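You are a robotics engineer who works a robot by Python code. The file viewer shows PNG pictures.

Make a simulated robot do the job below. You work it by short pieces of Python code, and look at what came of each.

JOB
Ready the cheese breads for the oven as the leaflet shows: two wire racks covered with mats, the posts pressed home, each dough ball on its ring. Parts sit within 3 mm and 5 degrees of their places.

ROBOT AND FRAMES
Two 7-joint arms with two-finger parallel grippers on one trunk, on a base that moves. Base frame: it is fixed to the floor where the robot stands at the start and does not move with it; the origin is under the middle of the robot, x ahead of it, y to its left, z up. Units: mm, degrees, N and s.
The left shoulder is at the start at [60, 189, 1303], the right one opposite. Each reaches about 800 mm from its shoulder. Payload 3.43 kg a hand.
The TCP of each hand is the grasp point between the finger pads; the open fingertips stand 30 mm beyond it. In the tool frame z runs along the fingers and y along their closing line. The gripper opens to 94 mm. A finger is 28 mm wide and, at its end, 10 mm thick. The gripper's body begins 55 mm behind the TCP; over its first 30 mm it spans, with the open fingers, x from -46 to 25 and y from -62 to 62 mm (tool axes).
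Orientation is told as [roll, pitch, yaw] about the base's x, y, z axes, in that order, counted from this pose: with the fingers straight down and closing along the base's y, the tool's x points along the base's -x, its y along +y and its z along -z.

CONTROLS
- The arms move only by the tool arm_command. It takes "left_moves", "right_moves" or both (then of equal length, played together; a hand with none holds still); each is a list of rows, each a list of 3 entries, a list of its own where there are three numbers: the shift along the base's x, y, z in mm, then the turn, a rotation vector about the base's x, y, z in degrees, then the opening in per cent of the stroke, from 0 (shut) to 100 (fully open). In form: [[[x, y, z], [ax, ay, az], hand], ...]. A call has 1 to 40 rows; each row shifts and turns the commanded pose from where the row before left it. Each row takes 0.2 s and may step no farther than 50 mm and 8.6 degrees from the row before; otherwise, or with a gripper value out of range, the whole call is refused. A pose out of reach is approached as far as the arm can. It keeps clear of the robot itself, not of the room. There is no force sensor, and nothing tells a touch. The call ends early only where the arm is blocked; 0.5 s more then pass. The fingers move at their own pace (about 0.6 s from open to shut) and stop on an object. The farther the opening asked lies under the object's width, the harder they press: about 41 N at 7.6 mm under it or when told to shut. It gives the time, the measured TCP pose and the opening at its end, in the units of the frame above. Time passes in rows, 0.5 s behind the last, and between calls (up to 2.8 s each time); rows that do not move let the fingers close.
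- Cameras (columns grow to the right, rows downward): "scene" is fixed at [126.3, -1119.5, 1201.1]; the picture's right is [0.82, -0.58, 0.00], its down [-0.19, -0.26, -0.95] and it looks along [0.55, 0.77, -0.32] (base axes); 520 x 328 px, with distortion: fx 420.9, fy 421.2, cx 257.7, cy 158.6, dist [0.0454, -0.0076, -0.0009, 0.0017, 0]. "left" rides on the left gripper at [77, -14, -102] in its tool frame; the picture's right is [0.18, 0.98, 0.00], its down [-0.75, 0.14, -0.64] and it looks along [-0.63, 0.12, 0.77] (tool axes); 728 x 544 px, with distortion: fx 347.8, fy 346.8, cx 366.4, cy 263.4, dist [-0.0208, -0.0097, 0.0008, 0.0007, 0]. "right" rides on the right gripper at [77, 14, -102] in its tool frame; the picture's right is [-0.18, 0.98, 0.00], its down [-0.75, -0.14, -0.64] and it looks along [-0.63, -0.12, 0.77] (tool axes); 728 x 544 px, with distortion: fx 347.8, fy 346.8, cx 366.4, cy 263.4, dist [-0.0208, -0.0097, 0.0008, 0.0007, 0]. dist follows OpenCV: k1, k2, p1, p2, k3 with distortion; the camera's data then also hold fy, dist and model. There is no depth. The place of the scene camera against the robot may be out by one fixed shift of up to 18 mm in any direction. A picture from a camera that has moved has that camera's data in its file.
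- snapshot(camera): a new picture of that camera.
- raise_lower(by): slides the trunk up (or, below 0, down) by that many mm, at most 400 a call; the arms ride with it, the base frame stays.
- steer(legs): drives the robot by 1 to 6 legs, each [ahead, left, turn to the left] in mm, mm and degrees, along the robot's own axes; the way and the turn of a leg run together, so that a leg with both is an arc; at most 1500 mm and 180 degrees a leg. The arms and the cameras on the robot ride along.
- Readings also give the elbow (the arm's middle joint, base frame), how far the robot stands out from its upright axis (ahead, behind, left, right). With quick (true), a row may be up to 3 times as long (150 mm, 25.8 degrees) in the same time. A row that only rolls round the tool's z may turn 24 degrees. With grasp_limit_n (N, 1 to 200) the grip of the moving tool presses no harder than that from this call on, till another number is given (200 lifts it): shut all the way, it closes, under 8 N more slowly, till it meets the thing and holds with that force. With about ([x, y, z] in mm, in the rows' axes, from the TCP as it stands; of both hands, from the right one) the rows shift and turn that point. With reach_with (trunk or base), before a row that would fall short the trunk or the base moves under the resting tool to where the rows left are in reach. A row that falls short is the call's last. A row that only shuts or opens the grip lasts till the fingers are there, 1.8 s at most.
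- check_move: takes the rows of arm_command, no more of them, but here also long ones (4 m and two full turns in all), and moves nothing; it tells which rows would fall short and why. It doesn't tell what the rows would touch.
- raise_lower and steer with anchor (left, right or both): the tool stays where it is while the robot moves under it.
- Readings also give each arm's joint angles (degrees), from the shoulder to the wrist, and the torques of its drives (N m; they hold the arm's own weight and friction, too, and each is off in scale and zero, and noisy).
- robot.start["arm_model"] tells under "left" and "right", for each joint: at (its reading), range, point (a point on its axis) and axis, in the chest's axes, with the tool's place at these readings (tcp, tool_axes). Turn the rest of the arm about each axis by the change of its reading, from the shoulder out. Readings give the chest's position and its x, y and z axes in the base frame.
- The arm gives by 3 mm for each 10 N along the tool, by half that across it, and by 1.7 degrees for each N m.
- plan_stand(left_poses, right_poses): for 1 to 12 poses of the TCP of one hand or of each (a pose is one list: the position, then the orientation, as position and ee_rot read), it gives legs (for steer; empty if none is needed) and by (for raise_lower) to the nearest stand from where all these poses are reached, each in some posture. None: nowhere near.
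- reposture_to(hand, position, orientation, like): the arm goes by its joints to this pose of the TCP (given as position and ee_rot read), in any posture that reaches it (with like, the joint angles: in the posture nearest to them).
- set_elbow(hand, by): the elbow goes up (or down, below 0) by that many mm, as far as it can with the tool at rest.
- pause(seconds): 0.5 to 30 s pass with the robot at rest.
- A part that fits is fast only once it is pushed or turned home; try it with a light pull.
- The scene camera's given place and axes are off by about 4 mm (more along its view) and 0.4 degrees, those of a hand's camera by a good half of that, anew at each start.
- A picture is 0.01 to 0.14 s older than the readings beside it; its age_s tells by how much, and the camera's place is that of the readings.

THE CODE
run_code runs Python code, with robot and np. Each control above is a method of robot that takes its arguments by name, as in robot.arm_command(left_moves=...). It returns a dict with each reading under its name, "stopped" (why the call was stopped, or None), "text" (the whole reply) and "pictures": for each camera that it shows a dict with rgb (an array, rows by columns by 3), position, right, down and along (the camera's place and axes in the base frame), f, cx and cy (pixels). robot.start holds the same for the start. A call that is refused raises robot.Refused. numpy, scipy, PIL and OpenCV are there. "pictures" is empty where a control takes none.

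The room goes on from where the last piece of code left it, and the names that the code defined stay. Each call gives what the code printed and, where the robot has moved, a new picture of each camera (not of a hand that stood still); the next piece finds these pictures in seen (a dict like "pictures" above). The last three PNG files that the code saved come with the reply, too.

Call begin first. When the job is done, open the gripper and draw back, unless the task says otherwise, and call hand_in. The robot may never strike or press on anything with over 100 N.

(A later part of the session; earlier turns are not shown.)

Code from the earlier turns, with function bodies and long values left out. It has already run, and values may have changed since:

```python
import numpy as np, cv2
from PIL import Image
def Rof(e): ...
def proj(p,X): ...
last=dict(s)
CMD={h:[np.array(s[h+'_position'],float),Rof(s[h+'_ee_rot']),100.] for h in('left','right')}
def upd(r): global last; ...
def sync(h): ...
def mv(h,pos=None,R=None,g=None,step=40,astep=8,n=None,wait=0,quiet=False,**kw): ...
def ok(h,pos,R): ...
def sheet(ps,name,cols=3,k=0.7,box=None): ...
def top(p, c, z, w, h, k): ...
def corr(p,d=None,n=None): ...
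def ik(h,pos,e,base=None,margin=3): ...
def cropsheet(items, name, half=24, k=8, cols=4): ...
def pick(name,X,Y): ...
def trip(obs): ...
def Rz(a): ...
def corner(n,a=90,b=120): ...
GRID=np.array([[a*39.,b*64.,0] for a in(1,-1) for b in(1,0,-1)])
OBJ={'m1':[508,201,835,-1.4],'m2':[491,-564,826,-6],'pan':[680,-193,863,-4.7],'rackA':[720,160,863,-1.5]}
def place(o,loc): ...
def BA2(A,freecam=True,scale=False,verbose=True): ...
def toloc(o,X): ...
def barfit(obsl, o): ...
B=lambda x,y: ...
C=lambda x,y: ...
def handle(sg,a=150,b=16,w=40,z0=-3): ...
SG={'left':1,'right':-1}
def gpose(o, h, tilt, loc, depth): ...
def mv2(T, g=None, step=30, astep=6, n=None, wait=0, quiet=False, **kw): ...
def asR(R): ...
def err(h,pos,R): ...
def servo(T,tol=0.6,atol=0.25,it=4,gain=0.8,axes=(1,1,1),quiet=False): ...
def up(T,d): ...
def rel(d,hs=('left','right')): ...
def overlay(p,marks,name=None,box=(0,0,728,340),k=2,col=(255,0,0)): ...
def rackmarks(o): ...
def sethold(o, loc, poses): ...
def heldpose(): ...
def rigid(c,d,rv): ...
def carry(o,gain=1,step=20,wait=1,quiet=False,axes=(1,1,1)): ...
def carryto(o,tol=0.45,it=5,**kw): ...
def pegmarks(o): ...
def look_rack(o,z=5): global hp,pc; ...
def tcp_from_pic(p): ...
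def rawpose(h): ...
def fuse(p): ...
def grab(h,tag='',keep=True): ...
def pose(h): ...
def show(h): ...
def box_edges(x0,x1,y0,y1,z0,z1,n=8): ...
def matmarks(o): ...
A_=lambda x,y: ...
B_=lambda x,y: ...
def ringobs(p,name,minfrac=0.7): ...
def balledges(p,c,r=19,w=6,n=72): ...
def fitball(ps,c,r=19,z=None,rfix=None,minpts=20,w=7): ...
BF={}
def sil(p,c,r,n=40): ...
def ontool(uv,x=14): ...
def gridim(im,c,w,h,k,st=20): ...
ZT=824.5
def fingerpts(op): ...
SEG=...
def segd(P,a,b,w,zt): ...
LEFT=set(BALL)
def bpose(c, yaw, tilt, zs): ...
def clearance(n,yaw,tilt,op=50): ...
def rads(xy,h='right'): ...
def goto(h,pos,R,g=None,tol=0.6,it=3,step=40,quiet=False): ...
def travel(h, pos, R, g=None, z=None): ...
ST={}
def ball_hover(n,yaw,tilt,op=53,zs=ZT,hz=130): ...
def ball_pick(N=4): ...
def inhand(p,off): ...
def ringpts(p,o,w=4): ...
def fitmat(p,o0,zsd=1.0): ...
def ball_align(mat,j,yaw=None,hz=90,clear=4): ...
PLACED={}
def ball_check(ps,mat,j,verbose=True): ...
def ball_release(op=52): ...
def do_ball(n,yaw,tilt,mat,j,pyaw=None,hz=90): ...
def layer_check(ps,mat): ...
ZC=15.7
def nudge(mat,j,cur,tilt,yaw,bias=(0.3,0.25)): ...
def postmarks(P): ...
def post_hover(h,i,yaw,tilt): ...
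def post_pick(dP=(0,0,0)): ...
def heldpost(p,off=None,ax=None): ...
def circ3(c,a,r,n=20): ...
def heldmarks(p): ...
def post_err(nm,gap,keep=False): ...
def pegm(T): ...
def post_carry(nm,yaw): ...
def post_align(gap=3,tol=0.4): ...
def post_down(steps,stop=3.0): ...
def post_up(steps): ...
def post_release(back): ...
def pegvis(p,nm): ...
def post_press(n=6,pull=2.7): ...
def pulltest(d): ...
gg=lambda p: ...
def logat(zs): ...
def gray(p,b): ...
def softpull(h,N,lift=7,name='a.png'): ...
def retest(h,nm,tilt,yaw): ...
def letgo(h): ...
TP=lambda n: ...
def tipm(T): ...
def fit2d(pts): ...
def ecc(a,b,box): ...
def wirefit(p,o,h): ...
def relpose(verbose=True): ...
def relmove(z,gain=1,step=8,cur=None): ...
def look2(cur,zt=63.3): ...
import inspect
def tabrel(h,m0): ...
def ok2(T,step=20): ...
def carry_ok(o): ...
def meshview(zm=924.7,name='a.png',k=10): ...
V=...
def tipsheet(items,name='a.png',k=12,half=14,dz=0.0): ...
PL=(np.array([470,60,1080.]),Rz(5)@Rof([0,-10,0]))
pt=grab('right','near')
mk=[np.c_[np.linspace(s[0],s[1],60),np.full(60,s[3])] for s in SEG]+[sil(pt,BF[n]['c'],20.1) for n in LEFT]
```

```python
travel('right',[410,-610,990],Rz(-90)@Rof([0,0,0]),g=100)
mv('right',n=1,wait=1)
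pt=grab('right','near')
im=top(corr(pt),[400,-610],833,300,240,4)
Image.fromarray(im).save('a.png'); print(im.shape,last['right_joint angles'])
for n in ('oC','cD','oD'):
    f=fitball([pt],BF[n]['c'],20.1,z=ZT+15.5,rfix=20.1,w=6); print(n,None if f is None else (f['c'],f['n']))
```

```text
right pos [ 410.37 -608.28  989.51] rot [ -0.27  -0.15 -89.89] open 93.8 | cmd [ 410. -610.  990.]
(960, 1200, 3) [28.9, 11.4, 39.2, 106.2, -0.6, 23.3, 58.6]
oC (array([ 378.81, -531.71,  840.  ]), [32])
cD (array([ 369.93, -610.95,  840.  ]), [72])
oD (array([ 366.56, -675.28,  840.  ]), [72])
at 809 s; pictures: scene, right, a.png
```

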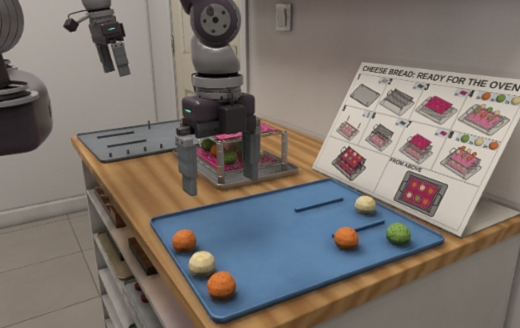

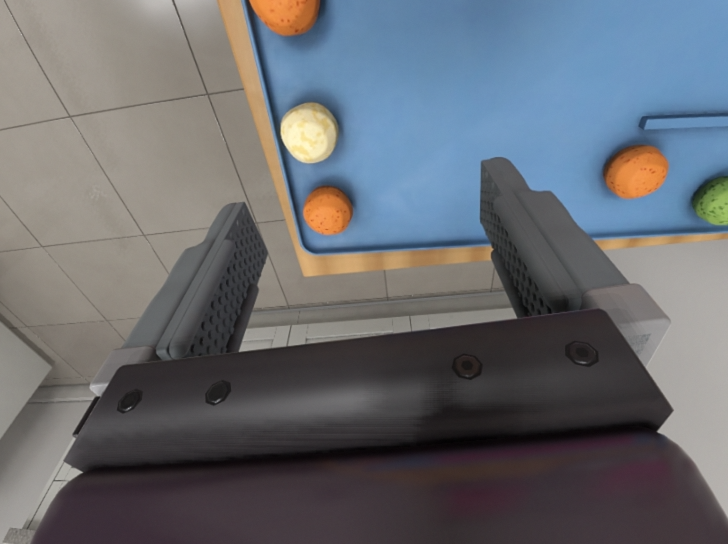

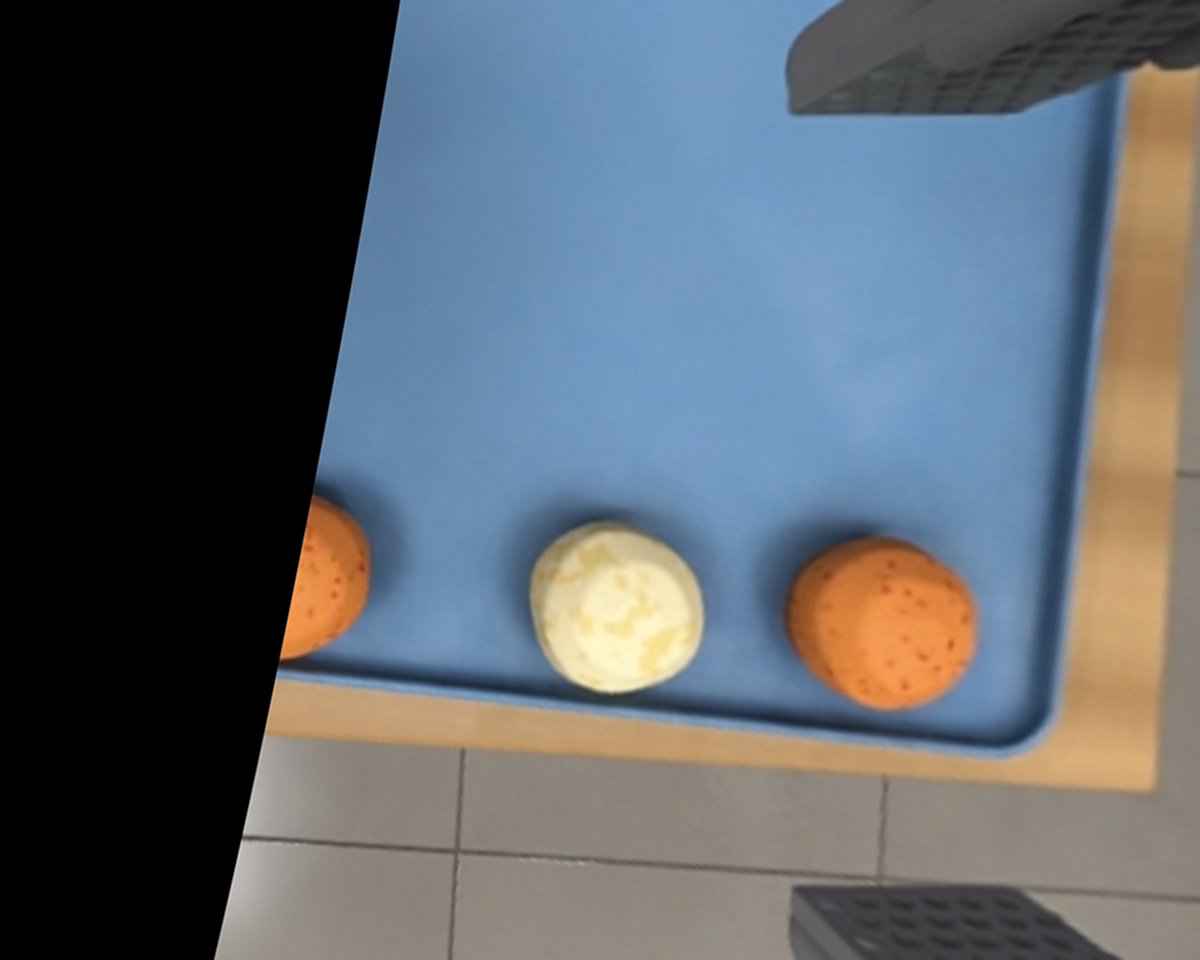

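```python
SEG[5]=((329.6,-724),(365.9,-400),3,834); SEG[4]=((760,-768),(330,-722),3,834)
BF['oD']['c'][:2]=[366.4,-675.8]
for n in ('oC','cD','oD'): print(n,[(y,round(clearance(n,y,-8),1)) for y in(-35,-25,-15,-6,5)])
def tiltneed(j,b,yaws=(0,10,20)):
    tgt=place(OBJ['mB'],GRID[j])+[0,0,15.5]
    sh=np.array(b[:2])+Rz(b[2])[:2,:2]@[60,-189]; yaw=min(np.degrees(np.arctan2(*(tgt[:2]-sh)[::-1])),15)
    for tl in range(0,-24,-2):
        P,R=bpose(tgt,yaw,tl,928.2)
        if ik('right',P,R,b)[0]<0.5 and ik('right',P+[0,0,75],R,b)[0]<0.5: return tl
for by in (-250,-150,-60):
    for cz in (1200,1270,1340):
        b=(94+(by+250)*0.05,by,-2.8,cz); print(by,cz,[tiltneed(j,b) for j in range(6)])
for bx,by,cz in ((94,-250,1200),(94,-250,1100),(0,-330,1200),(0,-330,1130)):
    b=(bx,by,-2.8,cz); s=''
    for n in ('oC','cD','oD'):
        for tl in (-4,-10):
            P,R=bpose([*BF[n]['c'][:2],ZT+15],-12,tl,ZT); a=ik('right',P,R,b); s+=f' {n} {tl}: {a[0]} q6 {a[1][5]:.0f} q4 {a[1][3]:.0f}|'
    print(b,s)
```

```text
oC [(-35, np.float64(-2.2)), (-25, np.float64(0.0)), (-15, np.float64(5.5)), (-6, np.float64(10.2)), (5, np.float64(3.9))]
cD [(-35, np.float64(-2.4)), (-25, np.float64(0.7)), (-15, np.float64(6.2)), (-6, np.float64(8.7)), (5, np.float64(4.6))]
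oD [(-35, np.float64(-0.2)), (-25, np.float64(4.5)), (-15, np.float64(7.3)), (-6, np.float64(8.7)), (5, np.float64(8.1))]
-250 1200 [-22, -16, -12, -12, -8, -4]
-250 1270 [-20, -14, -10, -8, -4, 0]
-250 1340 [None, -16, -8, -8, -2, 0]
-150 1200 [-14, -12, -8, -6, -2, 0]
-150 1270 [-12, -8, -6, -2, 0, 0]
-150 1340 [-12, -6, -4, 0, 0, 0]
-60 1200 [-10, -8, -8, -2, 0, 0]
-60 1270 [-6, -4, -4, 0, 0, 0]
-60 1340 [-6, -4, -2, 0, 0, 0]
(94, -250, -2.8, 1200)  oC -4: 0.0 q6 -16 q4 116| oC -10: 0.0 q6 -27 q4 120| cD -4: 0.0 q6 -11 q4 115| cD -10: 0.0 q6 -19 q4 114| oD -4: 0.0 q6 -5 q4 116| oD -10: 0.0 q6 -13 q4 115|
(94, -250, -2.8, 1100)  oC -4: 0.0 q6 2 q4 122| oC -10: 0.0 q6 -5 q4 122| cD -4: 0.0 q6 5 q4 121| cD -10: 0.0 q6 5 q4 121| oD -4: 0.0 q6 10 q4 119| oD -10: 0.0 q6 7 q4 118|
(0, -330, -2.8, 1200)  oC -4: 0.0 q6 -3 q4 109| oC -10: 0.0 q6 -14 q4 115| cD -4: 0.0 q6 -3 q4 111| cD -10: 0.0 q6 -14 q4 115| oD -4: 0.0 q6 1 q4 105| oD -10: 0.0 q6 -10 q4 113|
(0, -330, -2.8, 1130)  oC -4: 0.0 q6 5 q4 115| oC -10: 0.0 q6 -6 q4 120| cD -4: 0.0 q6 5 q4 118| cD -10: 0.0 q6 -4 q4 117| oD -4: 0.0 q6 8 q4 114| oD -10: 0.0 q6 3 q4 114|
at 809 s; pictures: none, as the robot has not moved
```

```python
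def stand(by=None,cz=None):
    x,y,hd=last['robot x, y, heading']
    def zmove():
        if cz is not None and abs(cz-last['chest position'][2])>8: upd(robot.raise_lower(by=float(cz-last['chest position'][2])))
    if cz is not None and cz>last['chest position'][2]: zmove()
    if by is not None and abs(by-y)>10:
        xt=90+(by+250)*0.058; d=Rz(-hd)[:2,:2]@[xt-x,by-y]
        upd(robot.steer(legs=[[float(d[0]),float(d[1]),0]]))
    zmove()
    for h in SG: sync(h)
    print('stand',last['robot x, y, heading'],last['chest position'],last['right_position'],last['left_position'],last['right_opening'])
def placeclear(j,yaw,tilt,op=52*0.94):
    o=OBJ['mB']; pos,R=bpose(place(o,GRID[j])+[0,0,15],yaw,tilt,o[2]); P=pos+fingerpts(op)@R.T; d=[99]
    for (m,k) in PLACED:
        if m=='mB' and k!=j:
            Q=P-(place(o,GRID[k])+[0,0,15.5]); Q[:,2]=np.clip(Q[:,2],0,None); d.append((np.linalg.norm(Q,axis=1)-21.5).min())
    for sg in(1,-1): d.append(segd(P,place(o,[-18,sg*100.5,0])[:2],place(o,[18,sg*100.5,0])[:2],1.5,o[2]+18).min())
    return round(min(d),1)
def ball_hover(n,yaw,tilt,op=53,zs=ZT,hz=130):
    h='right'; c=np.array([*BF[n]['c'][:2],zs+15.5]); pos,R=bpose(c-[0,0,.5],yaw,tilt,zs)
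    travel(h,pos+[0,0,hz],R,g=100); mv(h,n=1,quiet=True)
    pv=[grab(h,'b'+n)]
    if not mv(h,pos+[0,0,55],R,g=75,wait=1,quiet=True): raise RuntimeError('move')
    pv.append(grab(h,'b'+n))
    fs=[fitball([p],c,20.1,z=c[2],rfix=20.1,w=6) for p in pv]
    for f in fs: print(' ball seen',None if f is None else (f['c'][:2]-c[:2],f['n'],round(f['sd'],2)))
    cs=[f['c'] for f in fs if f is not None and f['n'][0]>40]
    c2=np.mean(cs+cs[-1:]+[c],0); c2[2]=zs+15
    if np.linalg.norm(c2-c)>4: raise RuntimeError('ball is elsewhere')
    ST.update(n=n,c=c2,yaw=yaw,tilt=tilt,op=op,zs=zs,pv=pv)
    return pv
def take(n,yaw,tilt,hz=130):
    cl=clearance(n,yaw,tilt); print(n,'clearance',round(cl,1))
    if cl<3: raise RuntimeError('tight')
    ball_hover(n,yaw,tilt,hz=hz); pp=ball_pick(); print(last['right_joint angles'])
    if not 35<last['right_opening']<43: raise RuntimeError('grip looks wrong')
    # where the ball sits in the hand, by the picture alone
    p=pp[2]; c=inhand(p,ST['off']*[1,0,1]); f=fitball([p],c,20.1,z=c[2],rfix=20.1,w=5,minpts=12)
    if f is not None: t,Rt=tcp_from_pic(p); print(' held by picture',Rt.T@(f['c']-t),f['n'])
    sheet([overlay(q,[sil(q,inhand(q,ST['off']*[1,0,1]),20.1)],box=(150,0,580,290),k=1.5) for q in (pp[0],pp[2])],'a.png',cols=2,k=1)
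for j in range(6): print(j,[(y,placeclear(j,y,-14),placeclear(j,y,-4)) for y in(-15,-5,5,12,18)])
travel('right',[560,-670,1000],Rz(-90)@Rof([0,-10,0]))
take('oA',-92,-14)
```

```text
0 [(-15, np.float64(10.5), np.float64(11.9)), (-5, np.float64(4.8), np.float64(6.0)), (5, np.float64(3.1), np.float64(3.1)), (12, np.float64(4.8), np.float64(5.2)), (18, np.float64(5.3), np.float64(5.4))]
1 [(-15, np.float64(58.9), np.float64(60.3)), (-5, np.float64(60.6), np.float64(61.1)), (5, np.float64(58.9), np.float64(60.3)), (12, np.float64(58.9), np.float64(60.9)), (18, np.float64(59.8), np.float64(62.1))]
2 [(-15, np.float64(3.3), np.float64(3.3)), (-5, np.float64(4.5), np.float64(5.5)), (5, np.float64(10.1), np.float64(11.4)), (12, np.float64(13.5), np.float64(14.9)), (18, np.float64(16.3), np.float64(17.7))]
3 [(-15, np.float64(3.3), np.float64(3.3)), (-5, np.float64(3.8), np.float64(4.7)), (5, np.float64(9.8), np.float64(10.8)), (12, np.float64(13.3), np.float64(14.3)), (18, np.float64(16.2), np.float64(17.2))]
4 [(-15, np.float64(62.9), np.float64(61.9)), (-5, np.float64(63.9), np.float64(61.9)), (5, np.float64(62.9), np.float64(61.8)), (12, np.float64(63.0), np.float64(62.8)), (18, np.float64(61.1), np.float64(61.4))]
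5 [(-15, np.float64(10.3), np.float64(11.3)), (-5, np.float64(4.2), np.float64(5.2)), (5, np.float64(3.0), np.float64(3.0)), (12, np.float64(4.6), np.float64(4.8)), (18, np.float64(5.4), np.float64(5.5))]
oA clearance 15.9
 ball seen (array([0.17, 1.59]), [72], np.float64(0.38))
 ball seen (array([-0.23,  2.19]), [72], np.float64(0.3))
right at [ 607.46 -677.45  859.43] err [ 0.57 -0.25  0.57] [ 0.36 -0.13  0.17] open 50.1 n 2
opening 39.8
opening 39.8
kinematic offset [array([-0.23,  0.64, 20.63]), array([ 0.49,  0.29, 20.13])]
[18.7, 53.0, 24.1, 58.7, -20.8, 41.5, 85.6]
 held by picture [ 0.35  0.44 20.32] [28]
at 823 s; pictures: scene, right, a.png
```

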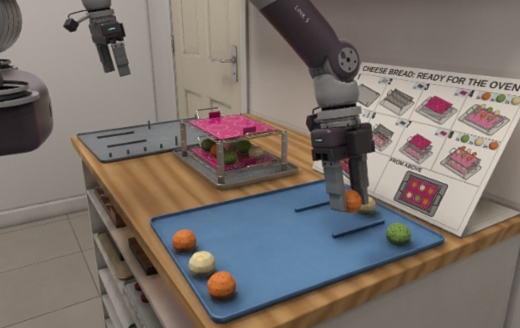

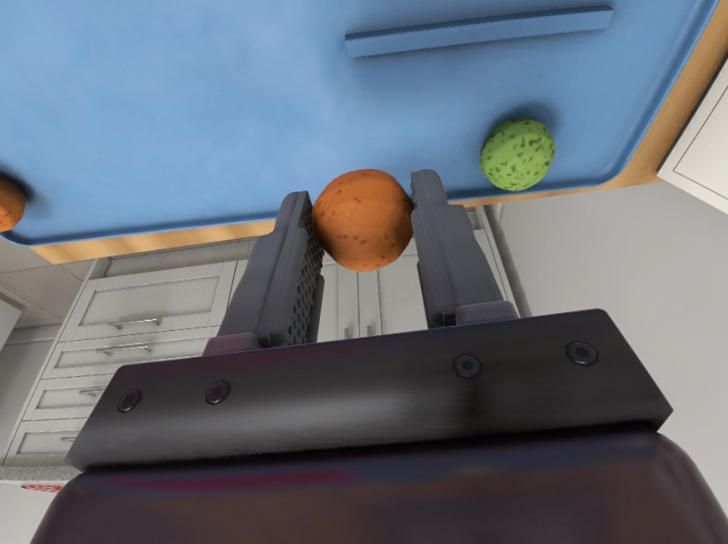

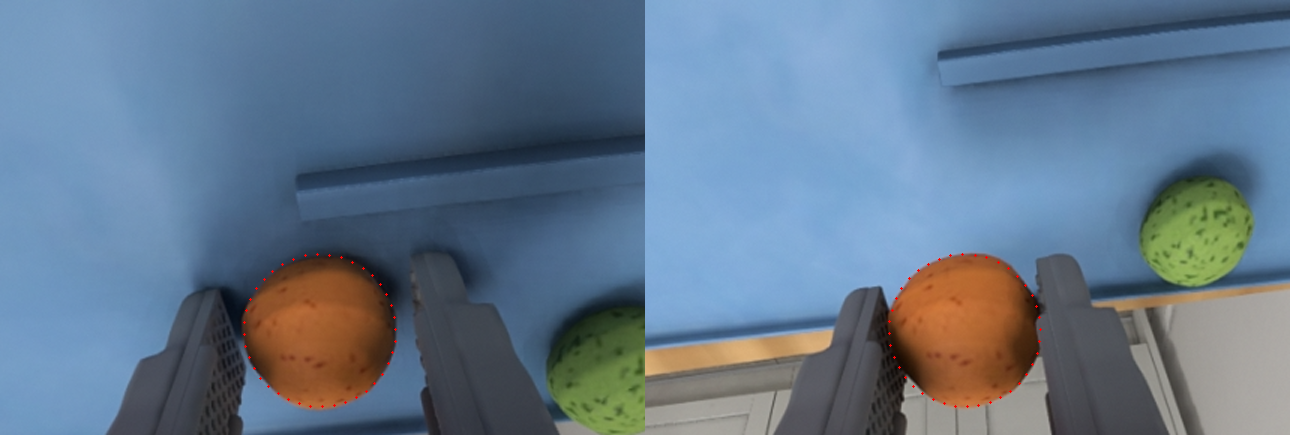

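```python
mv('right',CMD['right'][0]+[0,0,50],quiet=True)
travel('right',[580,-560,990],Rz(-12)@Rof([0,ST['tilt'],0]))
stand(-100,1270)
def prep(j,pyaw,hz=75):
    P,R=bpose(place(OBJ['mB'],GRID[j])+[0,0,15],pyaw,ST['tilt'],928.2)
    a,b=ik('right',P,R),ik('right',P+[0,0,max(hz,CMD['right'][0][2]-P[2])],R); cl=placeclear(j,pyaw,ST['tilt']); print('ik',a,b,'clear',cl)
    if a[0]>0.5 or b[0]>0.5 or cl<3: raise RuntimeError('plan')
    p=ball_align('mB',j,yaw=pyaw,hz=hz); print(last['right_opening'],last['right_joint angles'])
    return p
p=prep(0,-10)
```

```text
stand [100.5, -105.7, -2.8] [102.8, -102.3, 1269.3] [589.8, -408.5, 1059.8] [479.7, 209.0, 1149.1] 39.8
ik (0.0, array([-21.,  72.,  11.,  46., -10.,  40.,  36.])) (0.0, array([-21.,  60.,  10.,  52.,  -9.,  46.,  34.])) clear 7.5
 align [ 0.21  1.25 -6.89] mat [-0.2   0.47  0.    0.  ] 251 rot [-0.28 -0.03  0.06]
 align [-1.18  0.36 -4.62] mat [-1.65  1.57 -0.49  0.02] 245 rot [-0.25 -0.04  0.09]
 align [-0.24 -0.12 -4.3 ] mat [ 0.02  1.14 -0.37  0.07] 247 rot [-0.21 -0.06  0.04]
39.8 [-21.1, 69.6, 13.4, 45.6, -10.1, 39.3, 35.5]
at 837 s; pictures: scene, right, left
```

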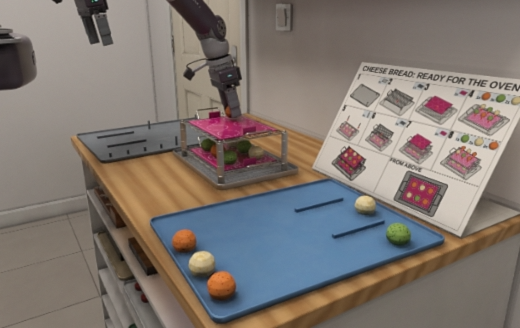

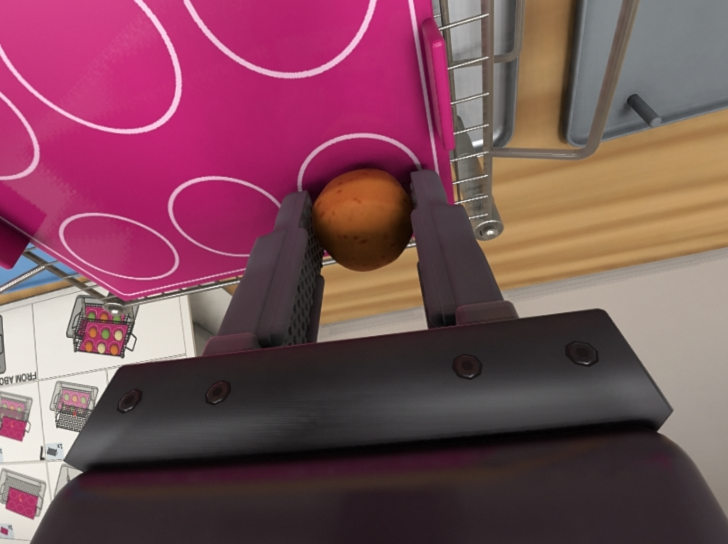

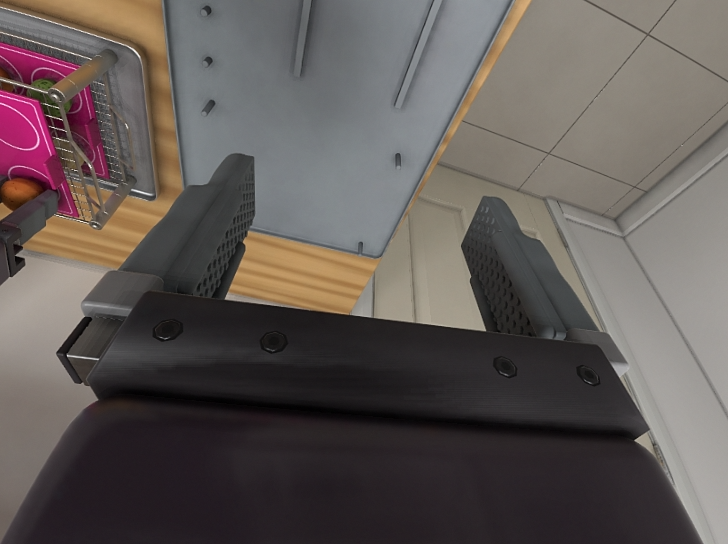

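```python
def ball_check(ps,mat,j,verbose=True):
    out=[]
    for p in ps:
        m,nn,sd=fitmat(p,OBJ[mat])
        if m is None: continue
        c=place(m,GRID[j])+[0,0,ZC]; f=fitball([p],c,20.1,z=c[2],rfix=20.1,w=6,minpts=30)
        if f is None: continue
        out.append(toloc(m,f['c'])[:2]-GRID[j][:2])
        if verbose: print(' ring',j,'ball off',out[-1],f['n'],round(f['sd'],2),'mat',m-OBJ[mat])
    return out
def ball_release(op=52,bias=(0.3,-0.4)):
    h='right'; off=ST['off']*[1,0,1]; e=ST['e']
    mv(h,CMD[h][0]+[bias[0]+0.7*e[0],bias[1]+0.7*e[1],e[2]-0.2],n=3,wait=1,quiet=True)
    p=grab(h,'down',keep=False); m,nn,sd=fitmat(p,OBJ[ST['mat']]); m=OBJ[ST['mat']] if m is None else m
    e=place(m,GRID[ST['j']])+[0,0,15]-inhand(p,off); print(' down',e)
    if e[2]<-0.8: mv(h,CMD[h][0]+[0,0,e[2]],n=1,wait=1,quiet=True)
    mv(h,g=op,n=1,wait=2,quiet=True); pr=grab(h,'rel',keep=False)
    mv(h,CMD[h][0]+[0,0,32],step=8,quiet=True)
    mv(h,CMD[h][0]+[0,0,35],g=70,wait=1,quiet=True); pv=[grab(h,'chk')]
    mv(h,CMD[h][0]+[-35,0,25],g=100,wait=1,quiet=True); pv.append(grab(h,'chk'))
    LEFT.discard(ST['n']); PLACED[(ST['mat'],ST['j'])]=ST['n']
    ball_check(pv,ST['mat'],ST['j'])
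    sheet([overlay(q,[],box=(150,0,580,290),k=1.2) for q in [pr]+pv],'a.png',cols=3,k=1)
    return [p,pr]+pv
print(ZC)
pv=ball_release()
```

```text
15.7
 down [-0.05  0.59  0.02]
 ring 0 ball off [-0.54  0.1 ] [72] 0.36 mat [-0.2   0.92 -1.69 -0.14]
 ring 0 ball off [-0.89  0.06] [69] 0.4 mat [-0.91  0.84 -0.25  0.05]
at 842 s; pictures: scene, right, a.png
```

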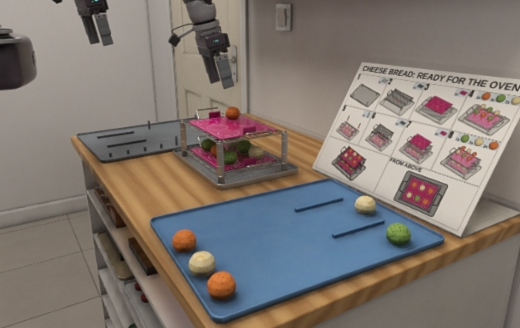

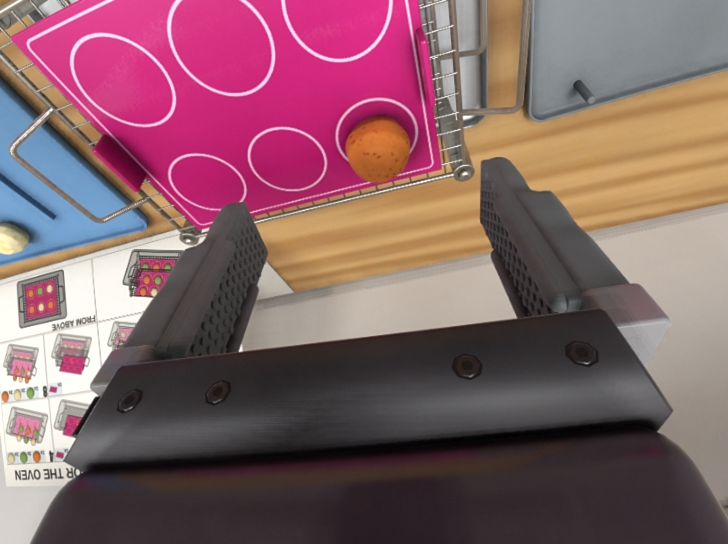

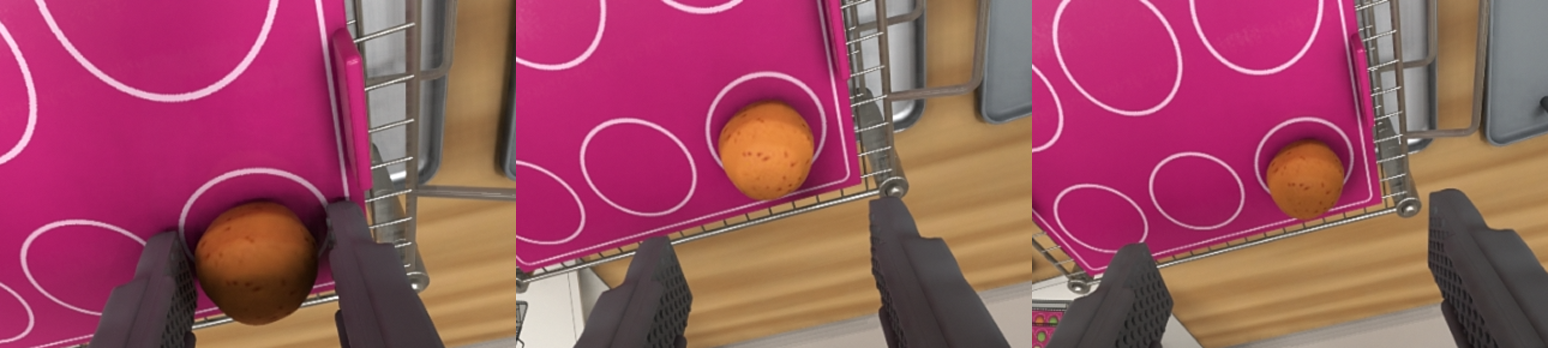

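```python
def back(by=-250,cz=1200,tilt=-14,xy=(600,-400)):
    travel('right',[*xy,1070],Rz(-12)@Rof([0,tilt,0]),g=100); stand(by,cz)
def forth(by=-100,cz=1270):
    mv('right',CMD['right'][0]+[0,0,50],quiet=True)
    y=last['robot x, y, heading'][1]
    travel('right',[570,y-310,990+min(0,last['chest position'][2]-1200)],Rz(-12)@Rof([0,ST['tilt'],0])); stand(by,cz)
back()
take('cC',-12,-16)
```

```text
stand [88.2, -247.7, -2.7] [92.1, -247.3, 1202.8] [588.9, -546.7, 1002.0] [467.9, 64.4, 1080.5] 94.1
cC clearance 11.3
 ball seen (array([-0.46,  0.78]), [72], np.float64(0.32))
 ball seen (array([0.63, 0.4 ]), [72], np.float64(0.3))
right at [ 730.58 -610.89  860.09] err [-0.61  0.17  0.1 ] [ 0.07 -0.15  0.08] open 49.2 n 0
opening 39.9
opening 39.9
kinematic offset [array([ 0.53,  0.09, 21.26]), array([ 0.56, -0.36, 20.93])]
[14.0, 69.5, 11.0, 43.1, 2.6, 40.4, -6.5]
 held by picture [ 0.76  0.03 21.03] [31]
at 859 s; pictures: scene, right, left, a.png
```

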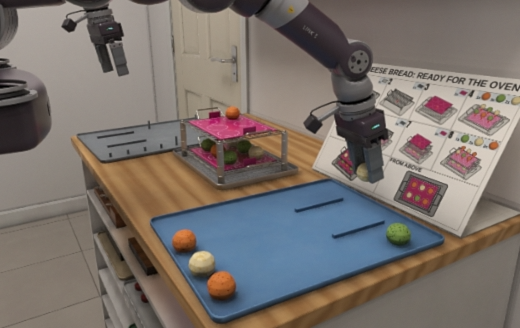

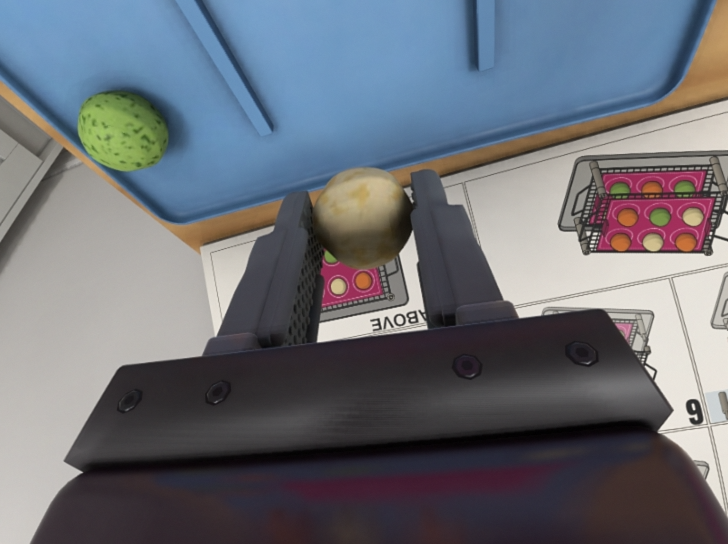

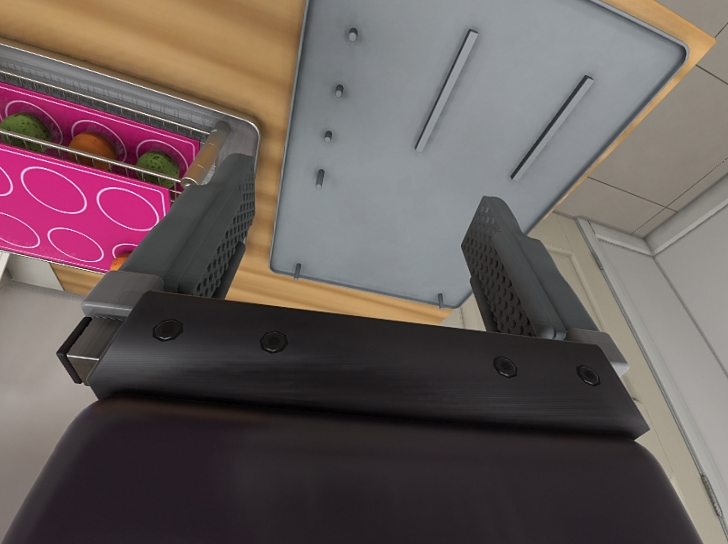

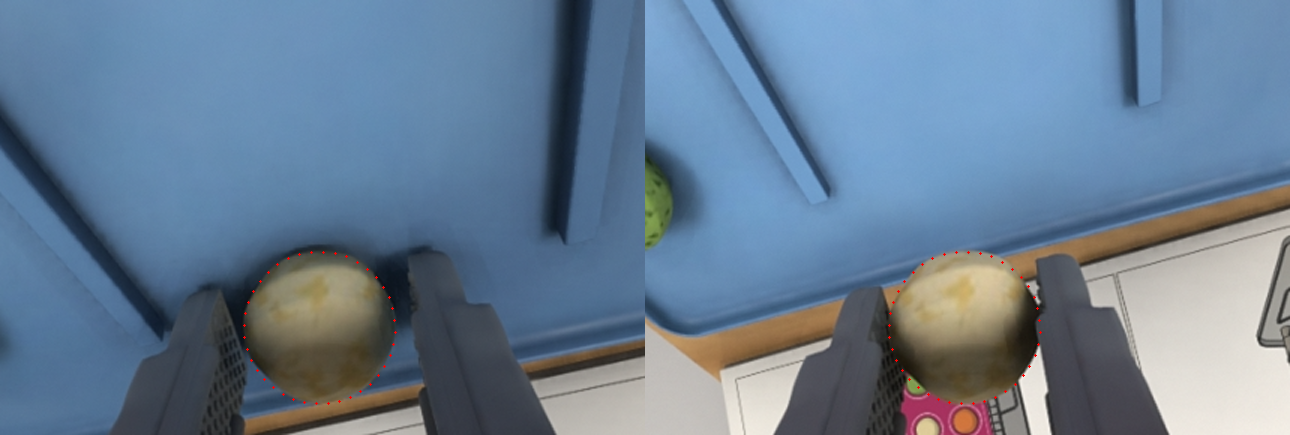

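```python
forth(-130,1270)
p=prep(1,2)
if 35<last['right_opening']<43 and np.linalg.norm(ST['e'][:2])<1.3: pv=ball_release(bias=(0.9,-0.4))
```

```text
stand [103.8, -125.5, -2.9] [101.4, -128.1, 1266.3] [580.0, -438.4, 1057.8] [477.8, 183.2, 1148.7] 39.9
ik (0.0, array([-16.,  66.,  11.,  61.,  -7.,  27.,  17.])) (0.0, array([-16.,  51.,  15.,  63.,  -5.,  35.,  15.])) clear 7.1
 align [-0.27  0.13 -6.14] mat [ 0.07  1.58 -0.27  0.06] 231 rot [-0.12 -0.05 -0.25]
 align [ 0.4   0.6  -4.32] mat [ 0.28  1.54  0.31 -0.  ] 228 rot [-0.2   0.06 -0.23]
 align [-0.76 -0.18 -4.45] mat [-0.75  1.36  0.    0.03] 229 rot [-0.16  0.02 -0.25]
 align [ 0.23  0.12 -4.2 ] mat [-1.73  0.54  0.98 -0.1 ] 229 rot [-0.19 -0.05 -0.15]
39.9 [-16.3, 61.8, 19.4, 53.7, -6.0, 29.4, 16.0]
 down [-1.32  0.45  0.01]
 ring 1 ball off [ 0.65 -0.1 ] [67] 0.3 mat [-1.54  1.52 -0.44 -0.  ]
 ring 1 ball off [ 0.72 -0.13] [61] 0.36 mat [-2.54  1.06  0.67 -0.05]
at 877 s; pictures: scene, right, left, a.png
```

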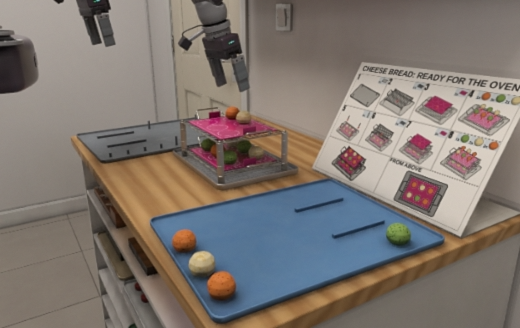

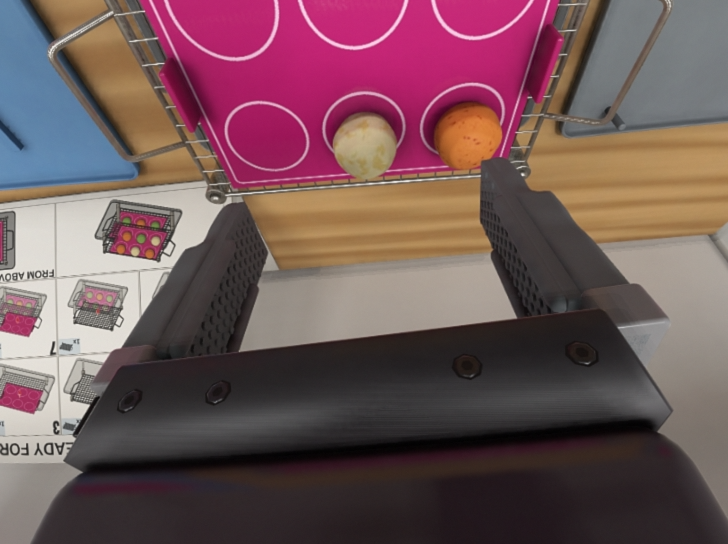

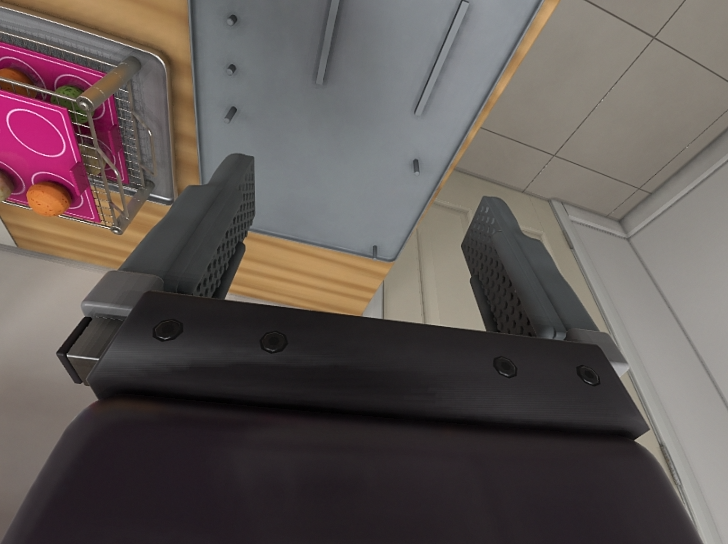

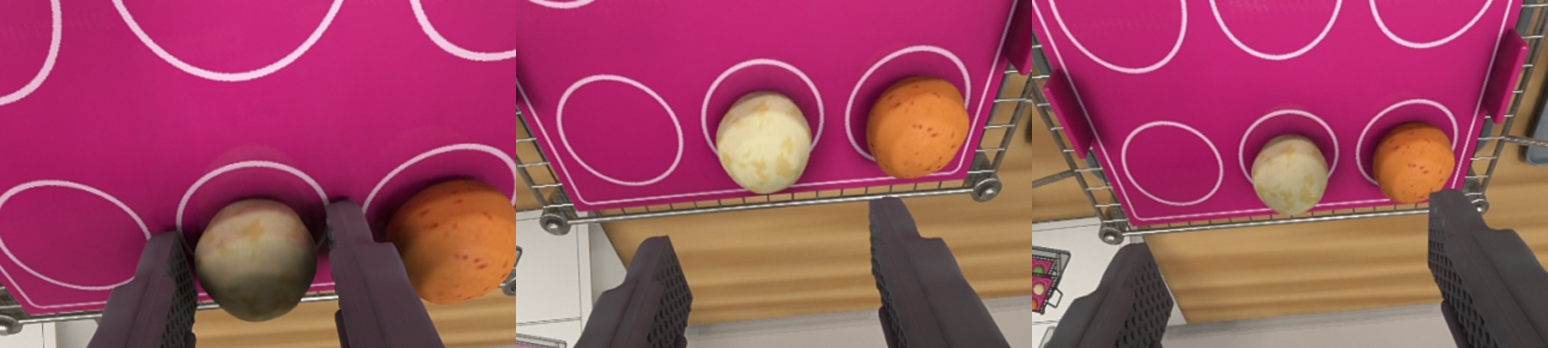

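```python
back(tilt=-8)
travel('right',[430,-650,1060],Rz(-12)@Rof([0,-5,0]))
stand(None,1090); print(last['right_joint angles'],last['stands out'])
take('oD',-10,-5,hz=110)
```

```text
stand [88.0, -255.5, -2.7] [87.8, -250.8, 1201.1] [588.0, -524.8, 1003.6] [464.3, 59.1, 1083.3] 93.9
stand [88.0, -255.5, -2.7] [87.3, -252.0, 1091.9] [430.8, -651.5, 950.1] [463.1, 59.7, 971.6] 93.9
[33.7, 8.4, 30.9, 103.6, 4.0, 32.4, -28.1] [406.0, 244.0, 393.0, 445.0]
oD clearance 8.3
 ball seen (array([0.02, 1.97]), [72], np.float64(0.44))
 ball seen (array([-0.05,  0.9 ]), [72], np.float64(0.45))
right at [ 364.98 -674.67  858.57] err [-0.25  0.1   0.03] [0.1  0.22 0.08] open 49.7 n 2
opening 38.3
opening 38.3
kinematic offset [array([ 0.34,  0.08, 19.12]), array([ 1.28, -1.3 , 20.05])]
[44.4, 5.2, 35.1, 109.6, 6.7, 26.3, -43.5]
 held by picture [ 0.33  0.33 19.62] [51]
at 898 s; pictures: scene, right, left, a.png
```

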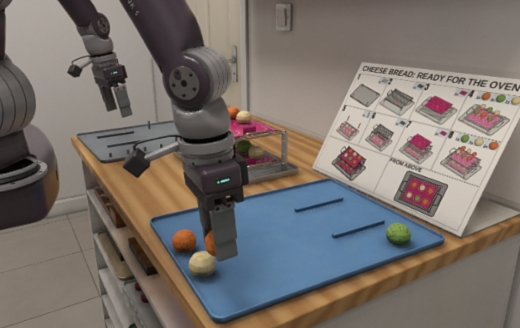

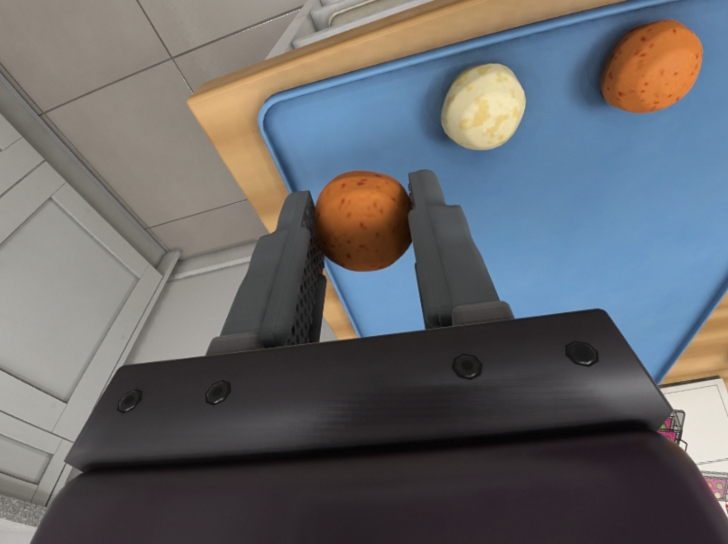

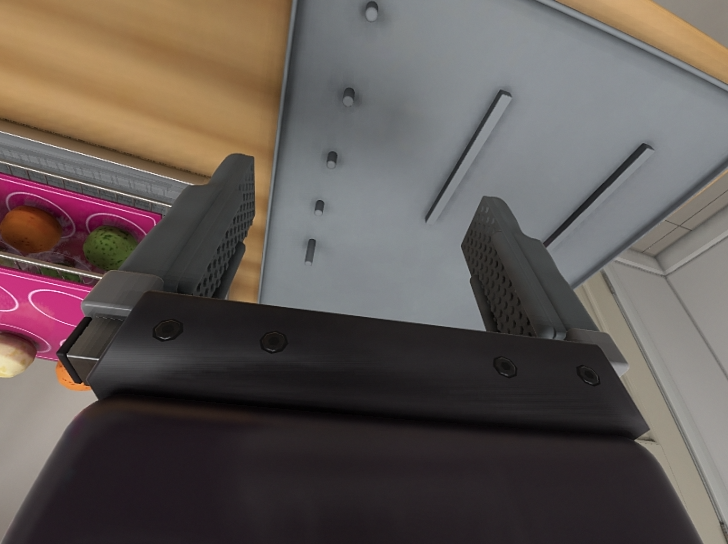

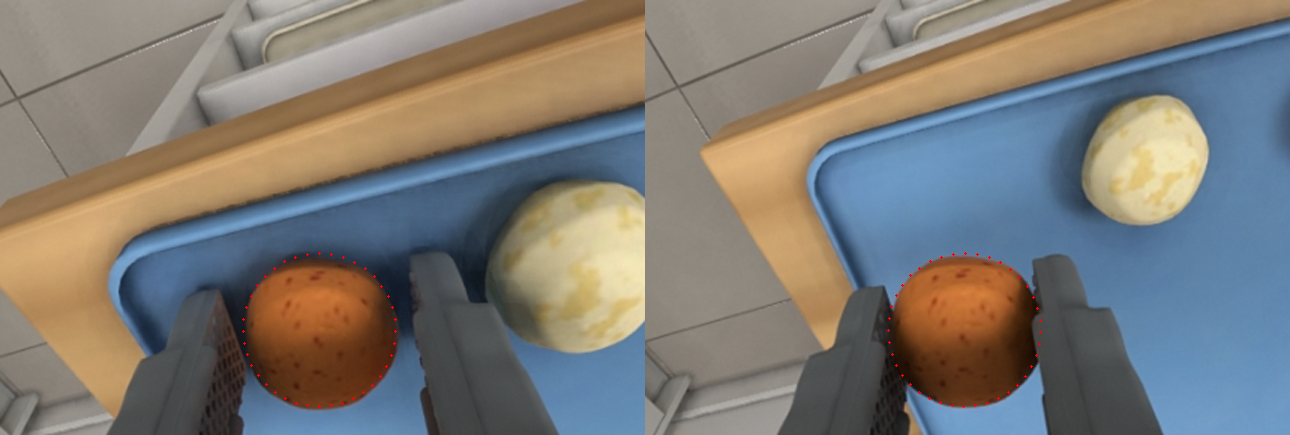

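```python
ST['off']=np.array([0.45,0,19.6])
stand(None,1200)
travel('right',[560,-560,960],Rz(-8)@Rof([0,ST['tilt'],0]))
stand(-90,1300)
p=prep(2,2)
if 35<last['right_opening']<43 and np.linalg.norm(ST['e'][:2])<1.3: pv=ball_release(bias=(0.6,-0.4))
```

```text
stand [88.0, -255.5, -2.7] [89.1, -252.1, 1197.2] [365.2, -674.8, 1035.2] [463.3, 59.3, 1078.8] 38.3
stand [98.8, -89.0, -2.9] [100.2, -86.2, 1300.9] [574.1, -396.7, 1065.7] [476.5, 225.5, 1183.9] 38.3
ik (0.0, array([-5., 80.,  2., 50.,  0., 44., -0.])) (0.0, array([-5., 61., 12., 51.,  0., 51., -0.])) clear 7.1
 align [ 0.12  2.81 -6.63] mat [-1.05  0.52 -0.39 -0.07] 169 rot [-0.09 -0.27  0.16]
 align [ 0.31  0.63 -4.03] mat [ 0.15  0.3  -0.62  0.07] 169 rot [-0.04 -0.14  0.07]
 align [ 0.23  0.4  -4.18] mat [ 0.18  0.3  -0.66  0.07] 169 rot [-0.04 -0.13  0.06]
38.3 [-4.9, 74.3, 12.4, 42.8, 0.1, 45.5, 0.0]
 down [-1.42  0.09  0.21]
 ring 2 ball off [1.26 0.54] [72] 0.48 mat [-0.76  1.14  0.92 -0.03]
 ring 2 ball off [1.19 0.57] [72] 0.53 mat [-0.29  1.34 -0.56 -0.04]
at 918 s; pictures: scene, right, left, a.png
```

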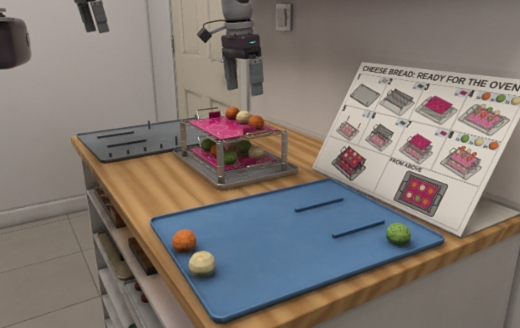

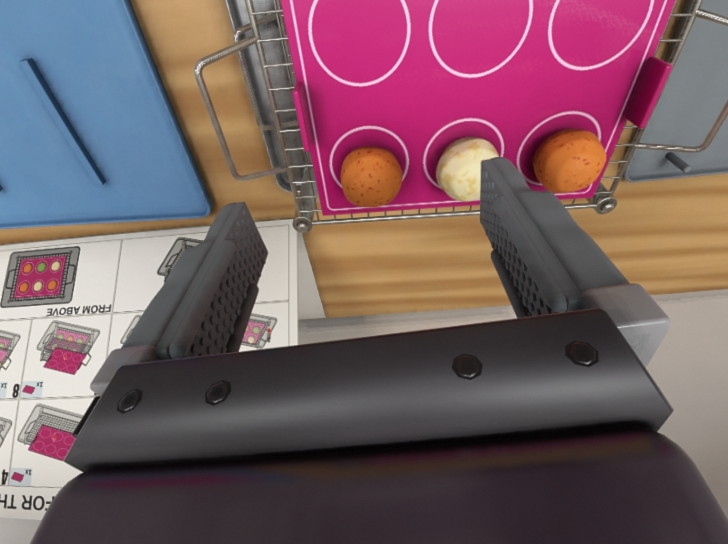

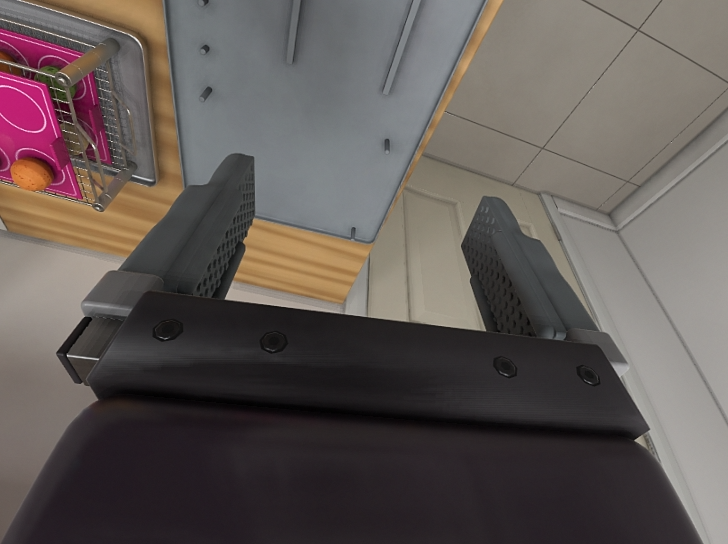

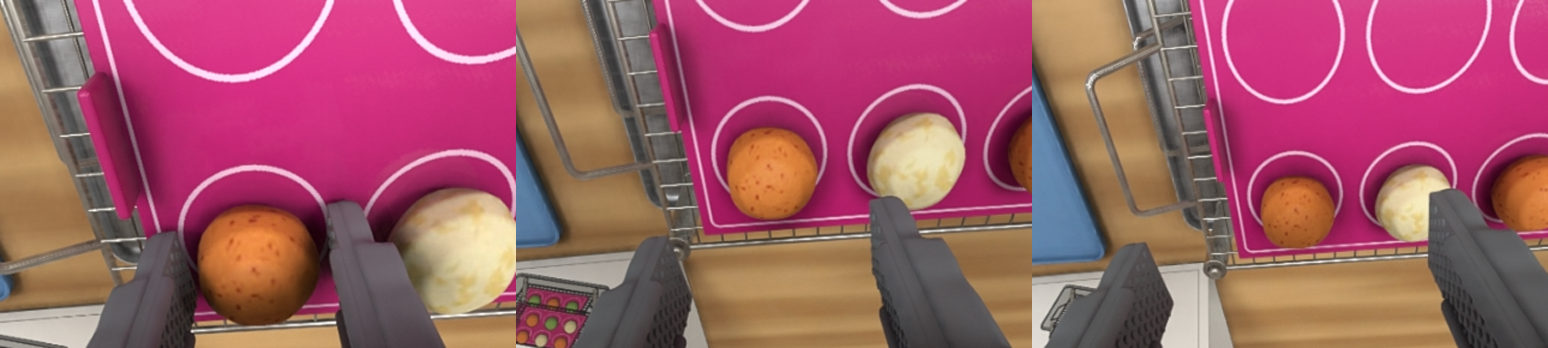

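```python
travel('right',[600,-380,1090],Rz(-12)@Rof([0,-8,0]),g=100); stand(-250,1200)
travel('right',[430,-600,1060],Rz(-10)@Rof([0,-4,0]))
stand(None,1090)
take('cD',-8,-4,hz=110)
```

```text
stand [91.0, -247.5, -2.8] [91.9, -251.3, 1200.4] [589.9, -542.4, 989.4] [466.5, 61.1, 1083.9] 94.2
stand [91.0, -247.5, -2.8] [89.7, -250.2, 1089.6] [430.4, -600.9, 949.6] [466.5, 62.3, 973.3] 94.2
cD clearance 9.9
 ball seen (array([-0.44,  1.23]), [72], np.float64(0.3))
 ball seen (array([0.07, 1.34]), [72], np.float64(0.25))
right at [ 368.84 -610.24  858.87] err [-0.47  0.25 -0.47] [ 0.13 -0.11  0.24] open 49.1 n 0
opening 39.1
opening 39.1
kinematic offset [array([ 0.5 ,  0.23, 19.38]), array([-0.87,  1.03, 21.06])]
[34.8, -1.4, 36.9, 117.1, 4.2, 24.1, -33.7]
 held by picture [-0.62  0.26 20.25] [55]
at 938 s; pictures: scene, right, left, a.png
```

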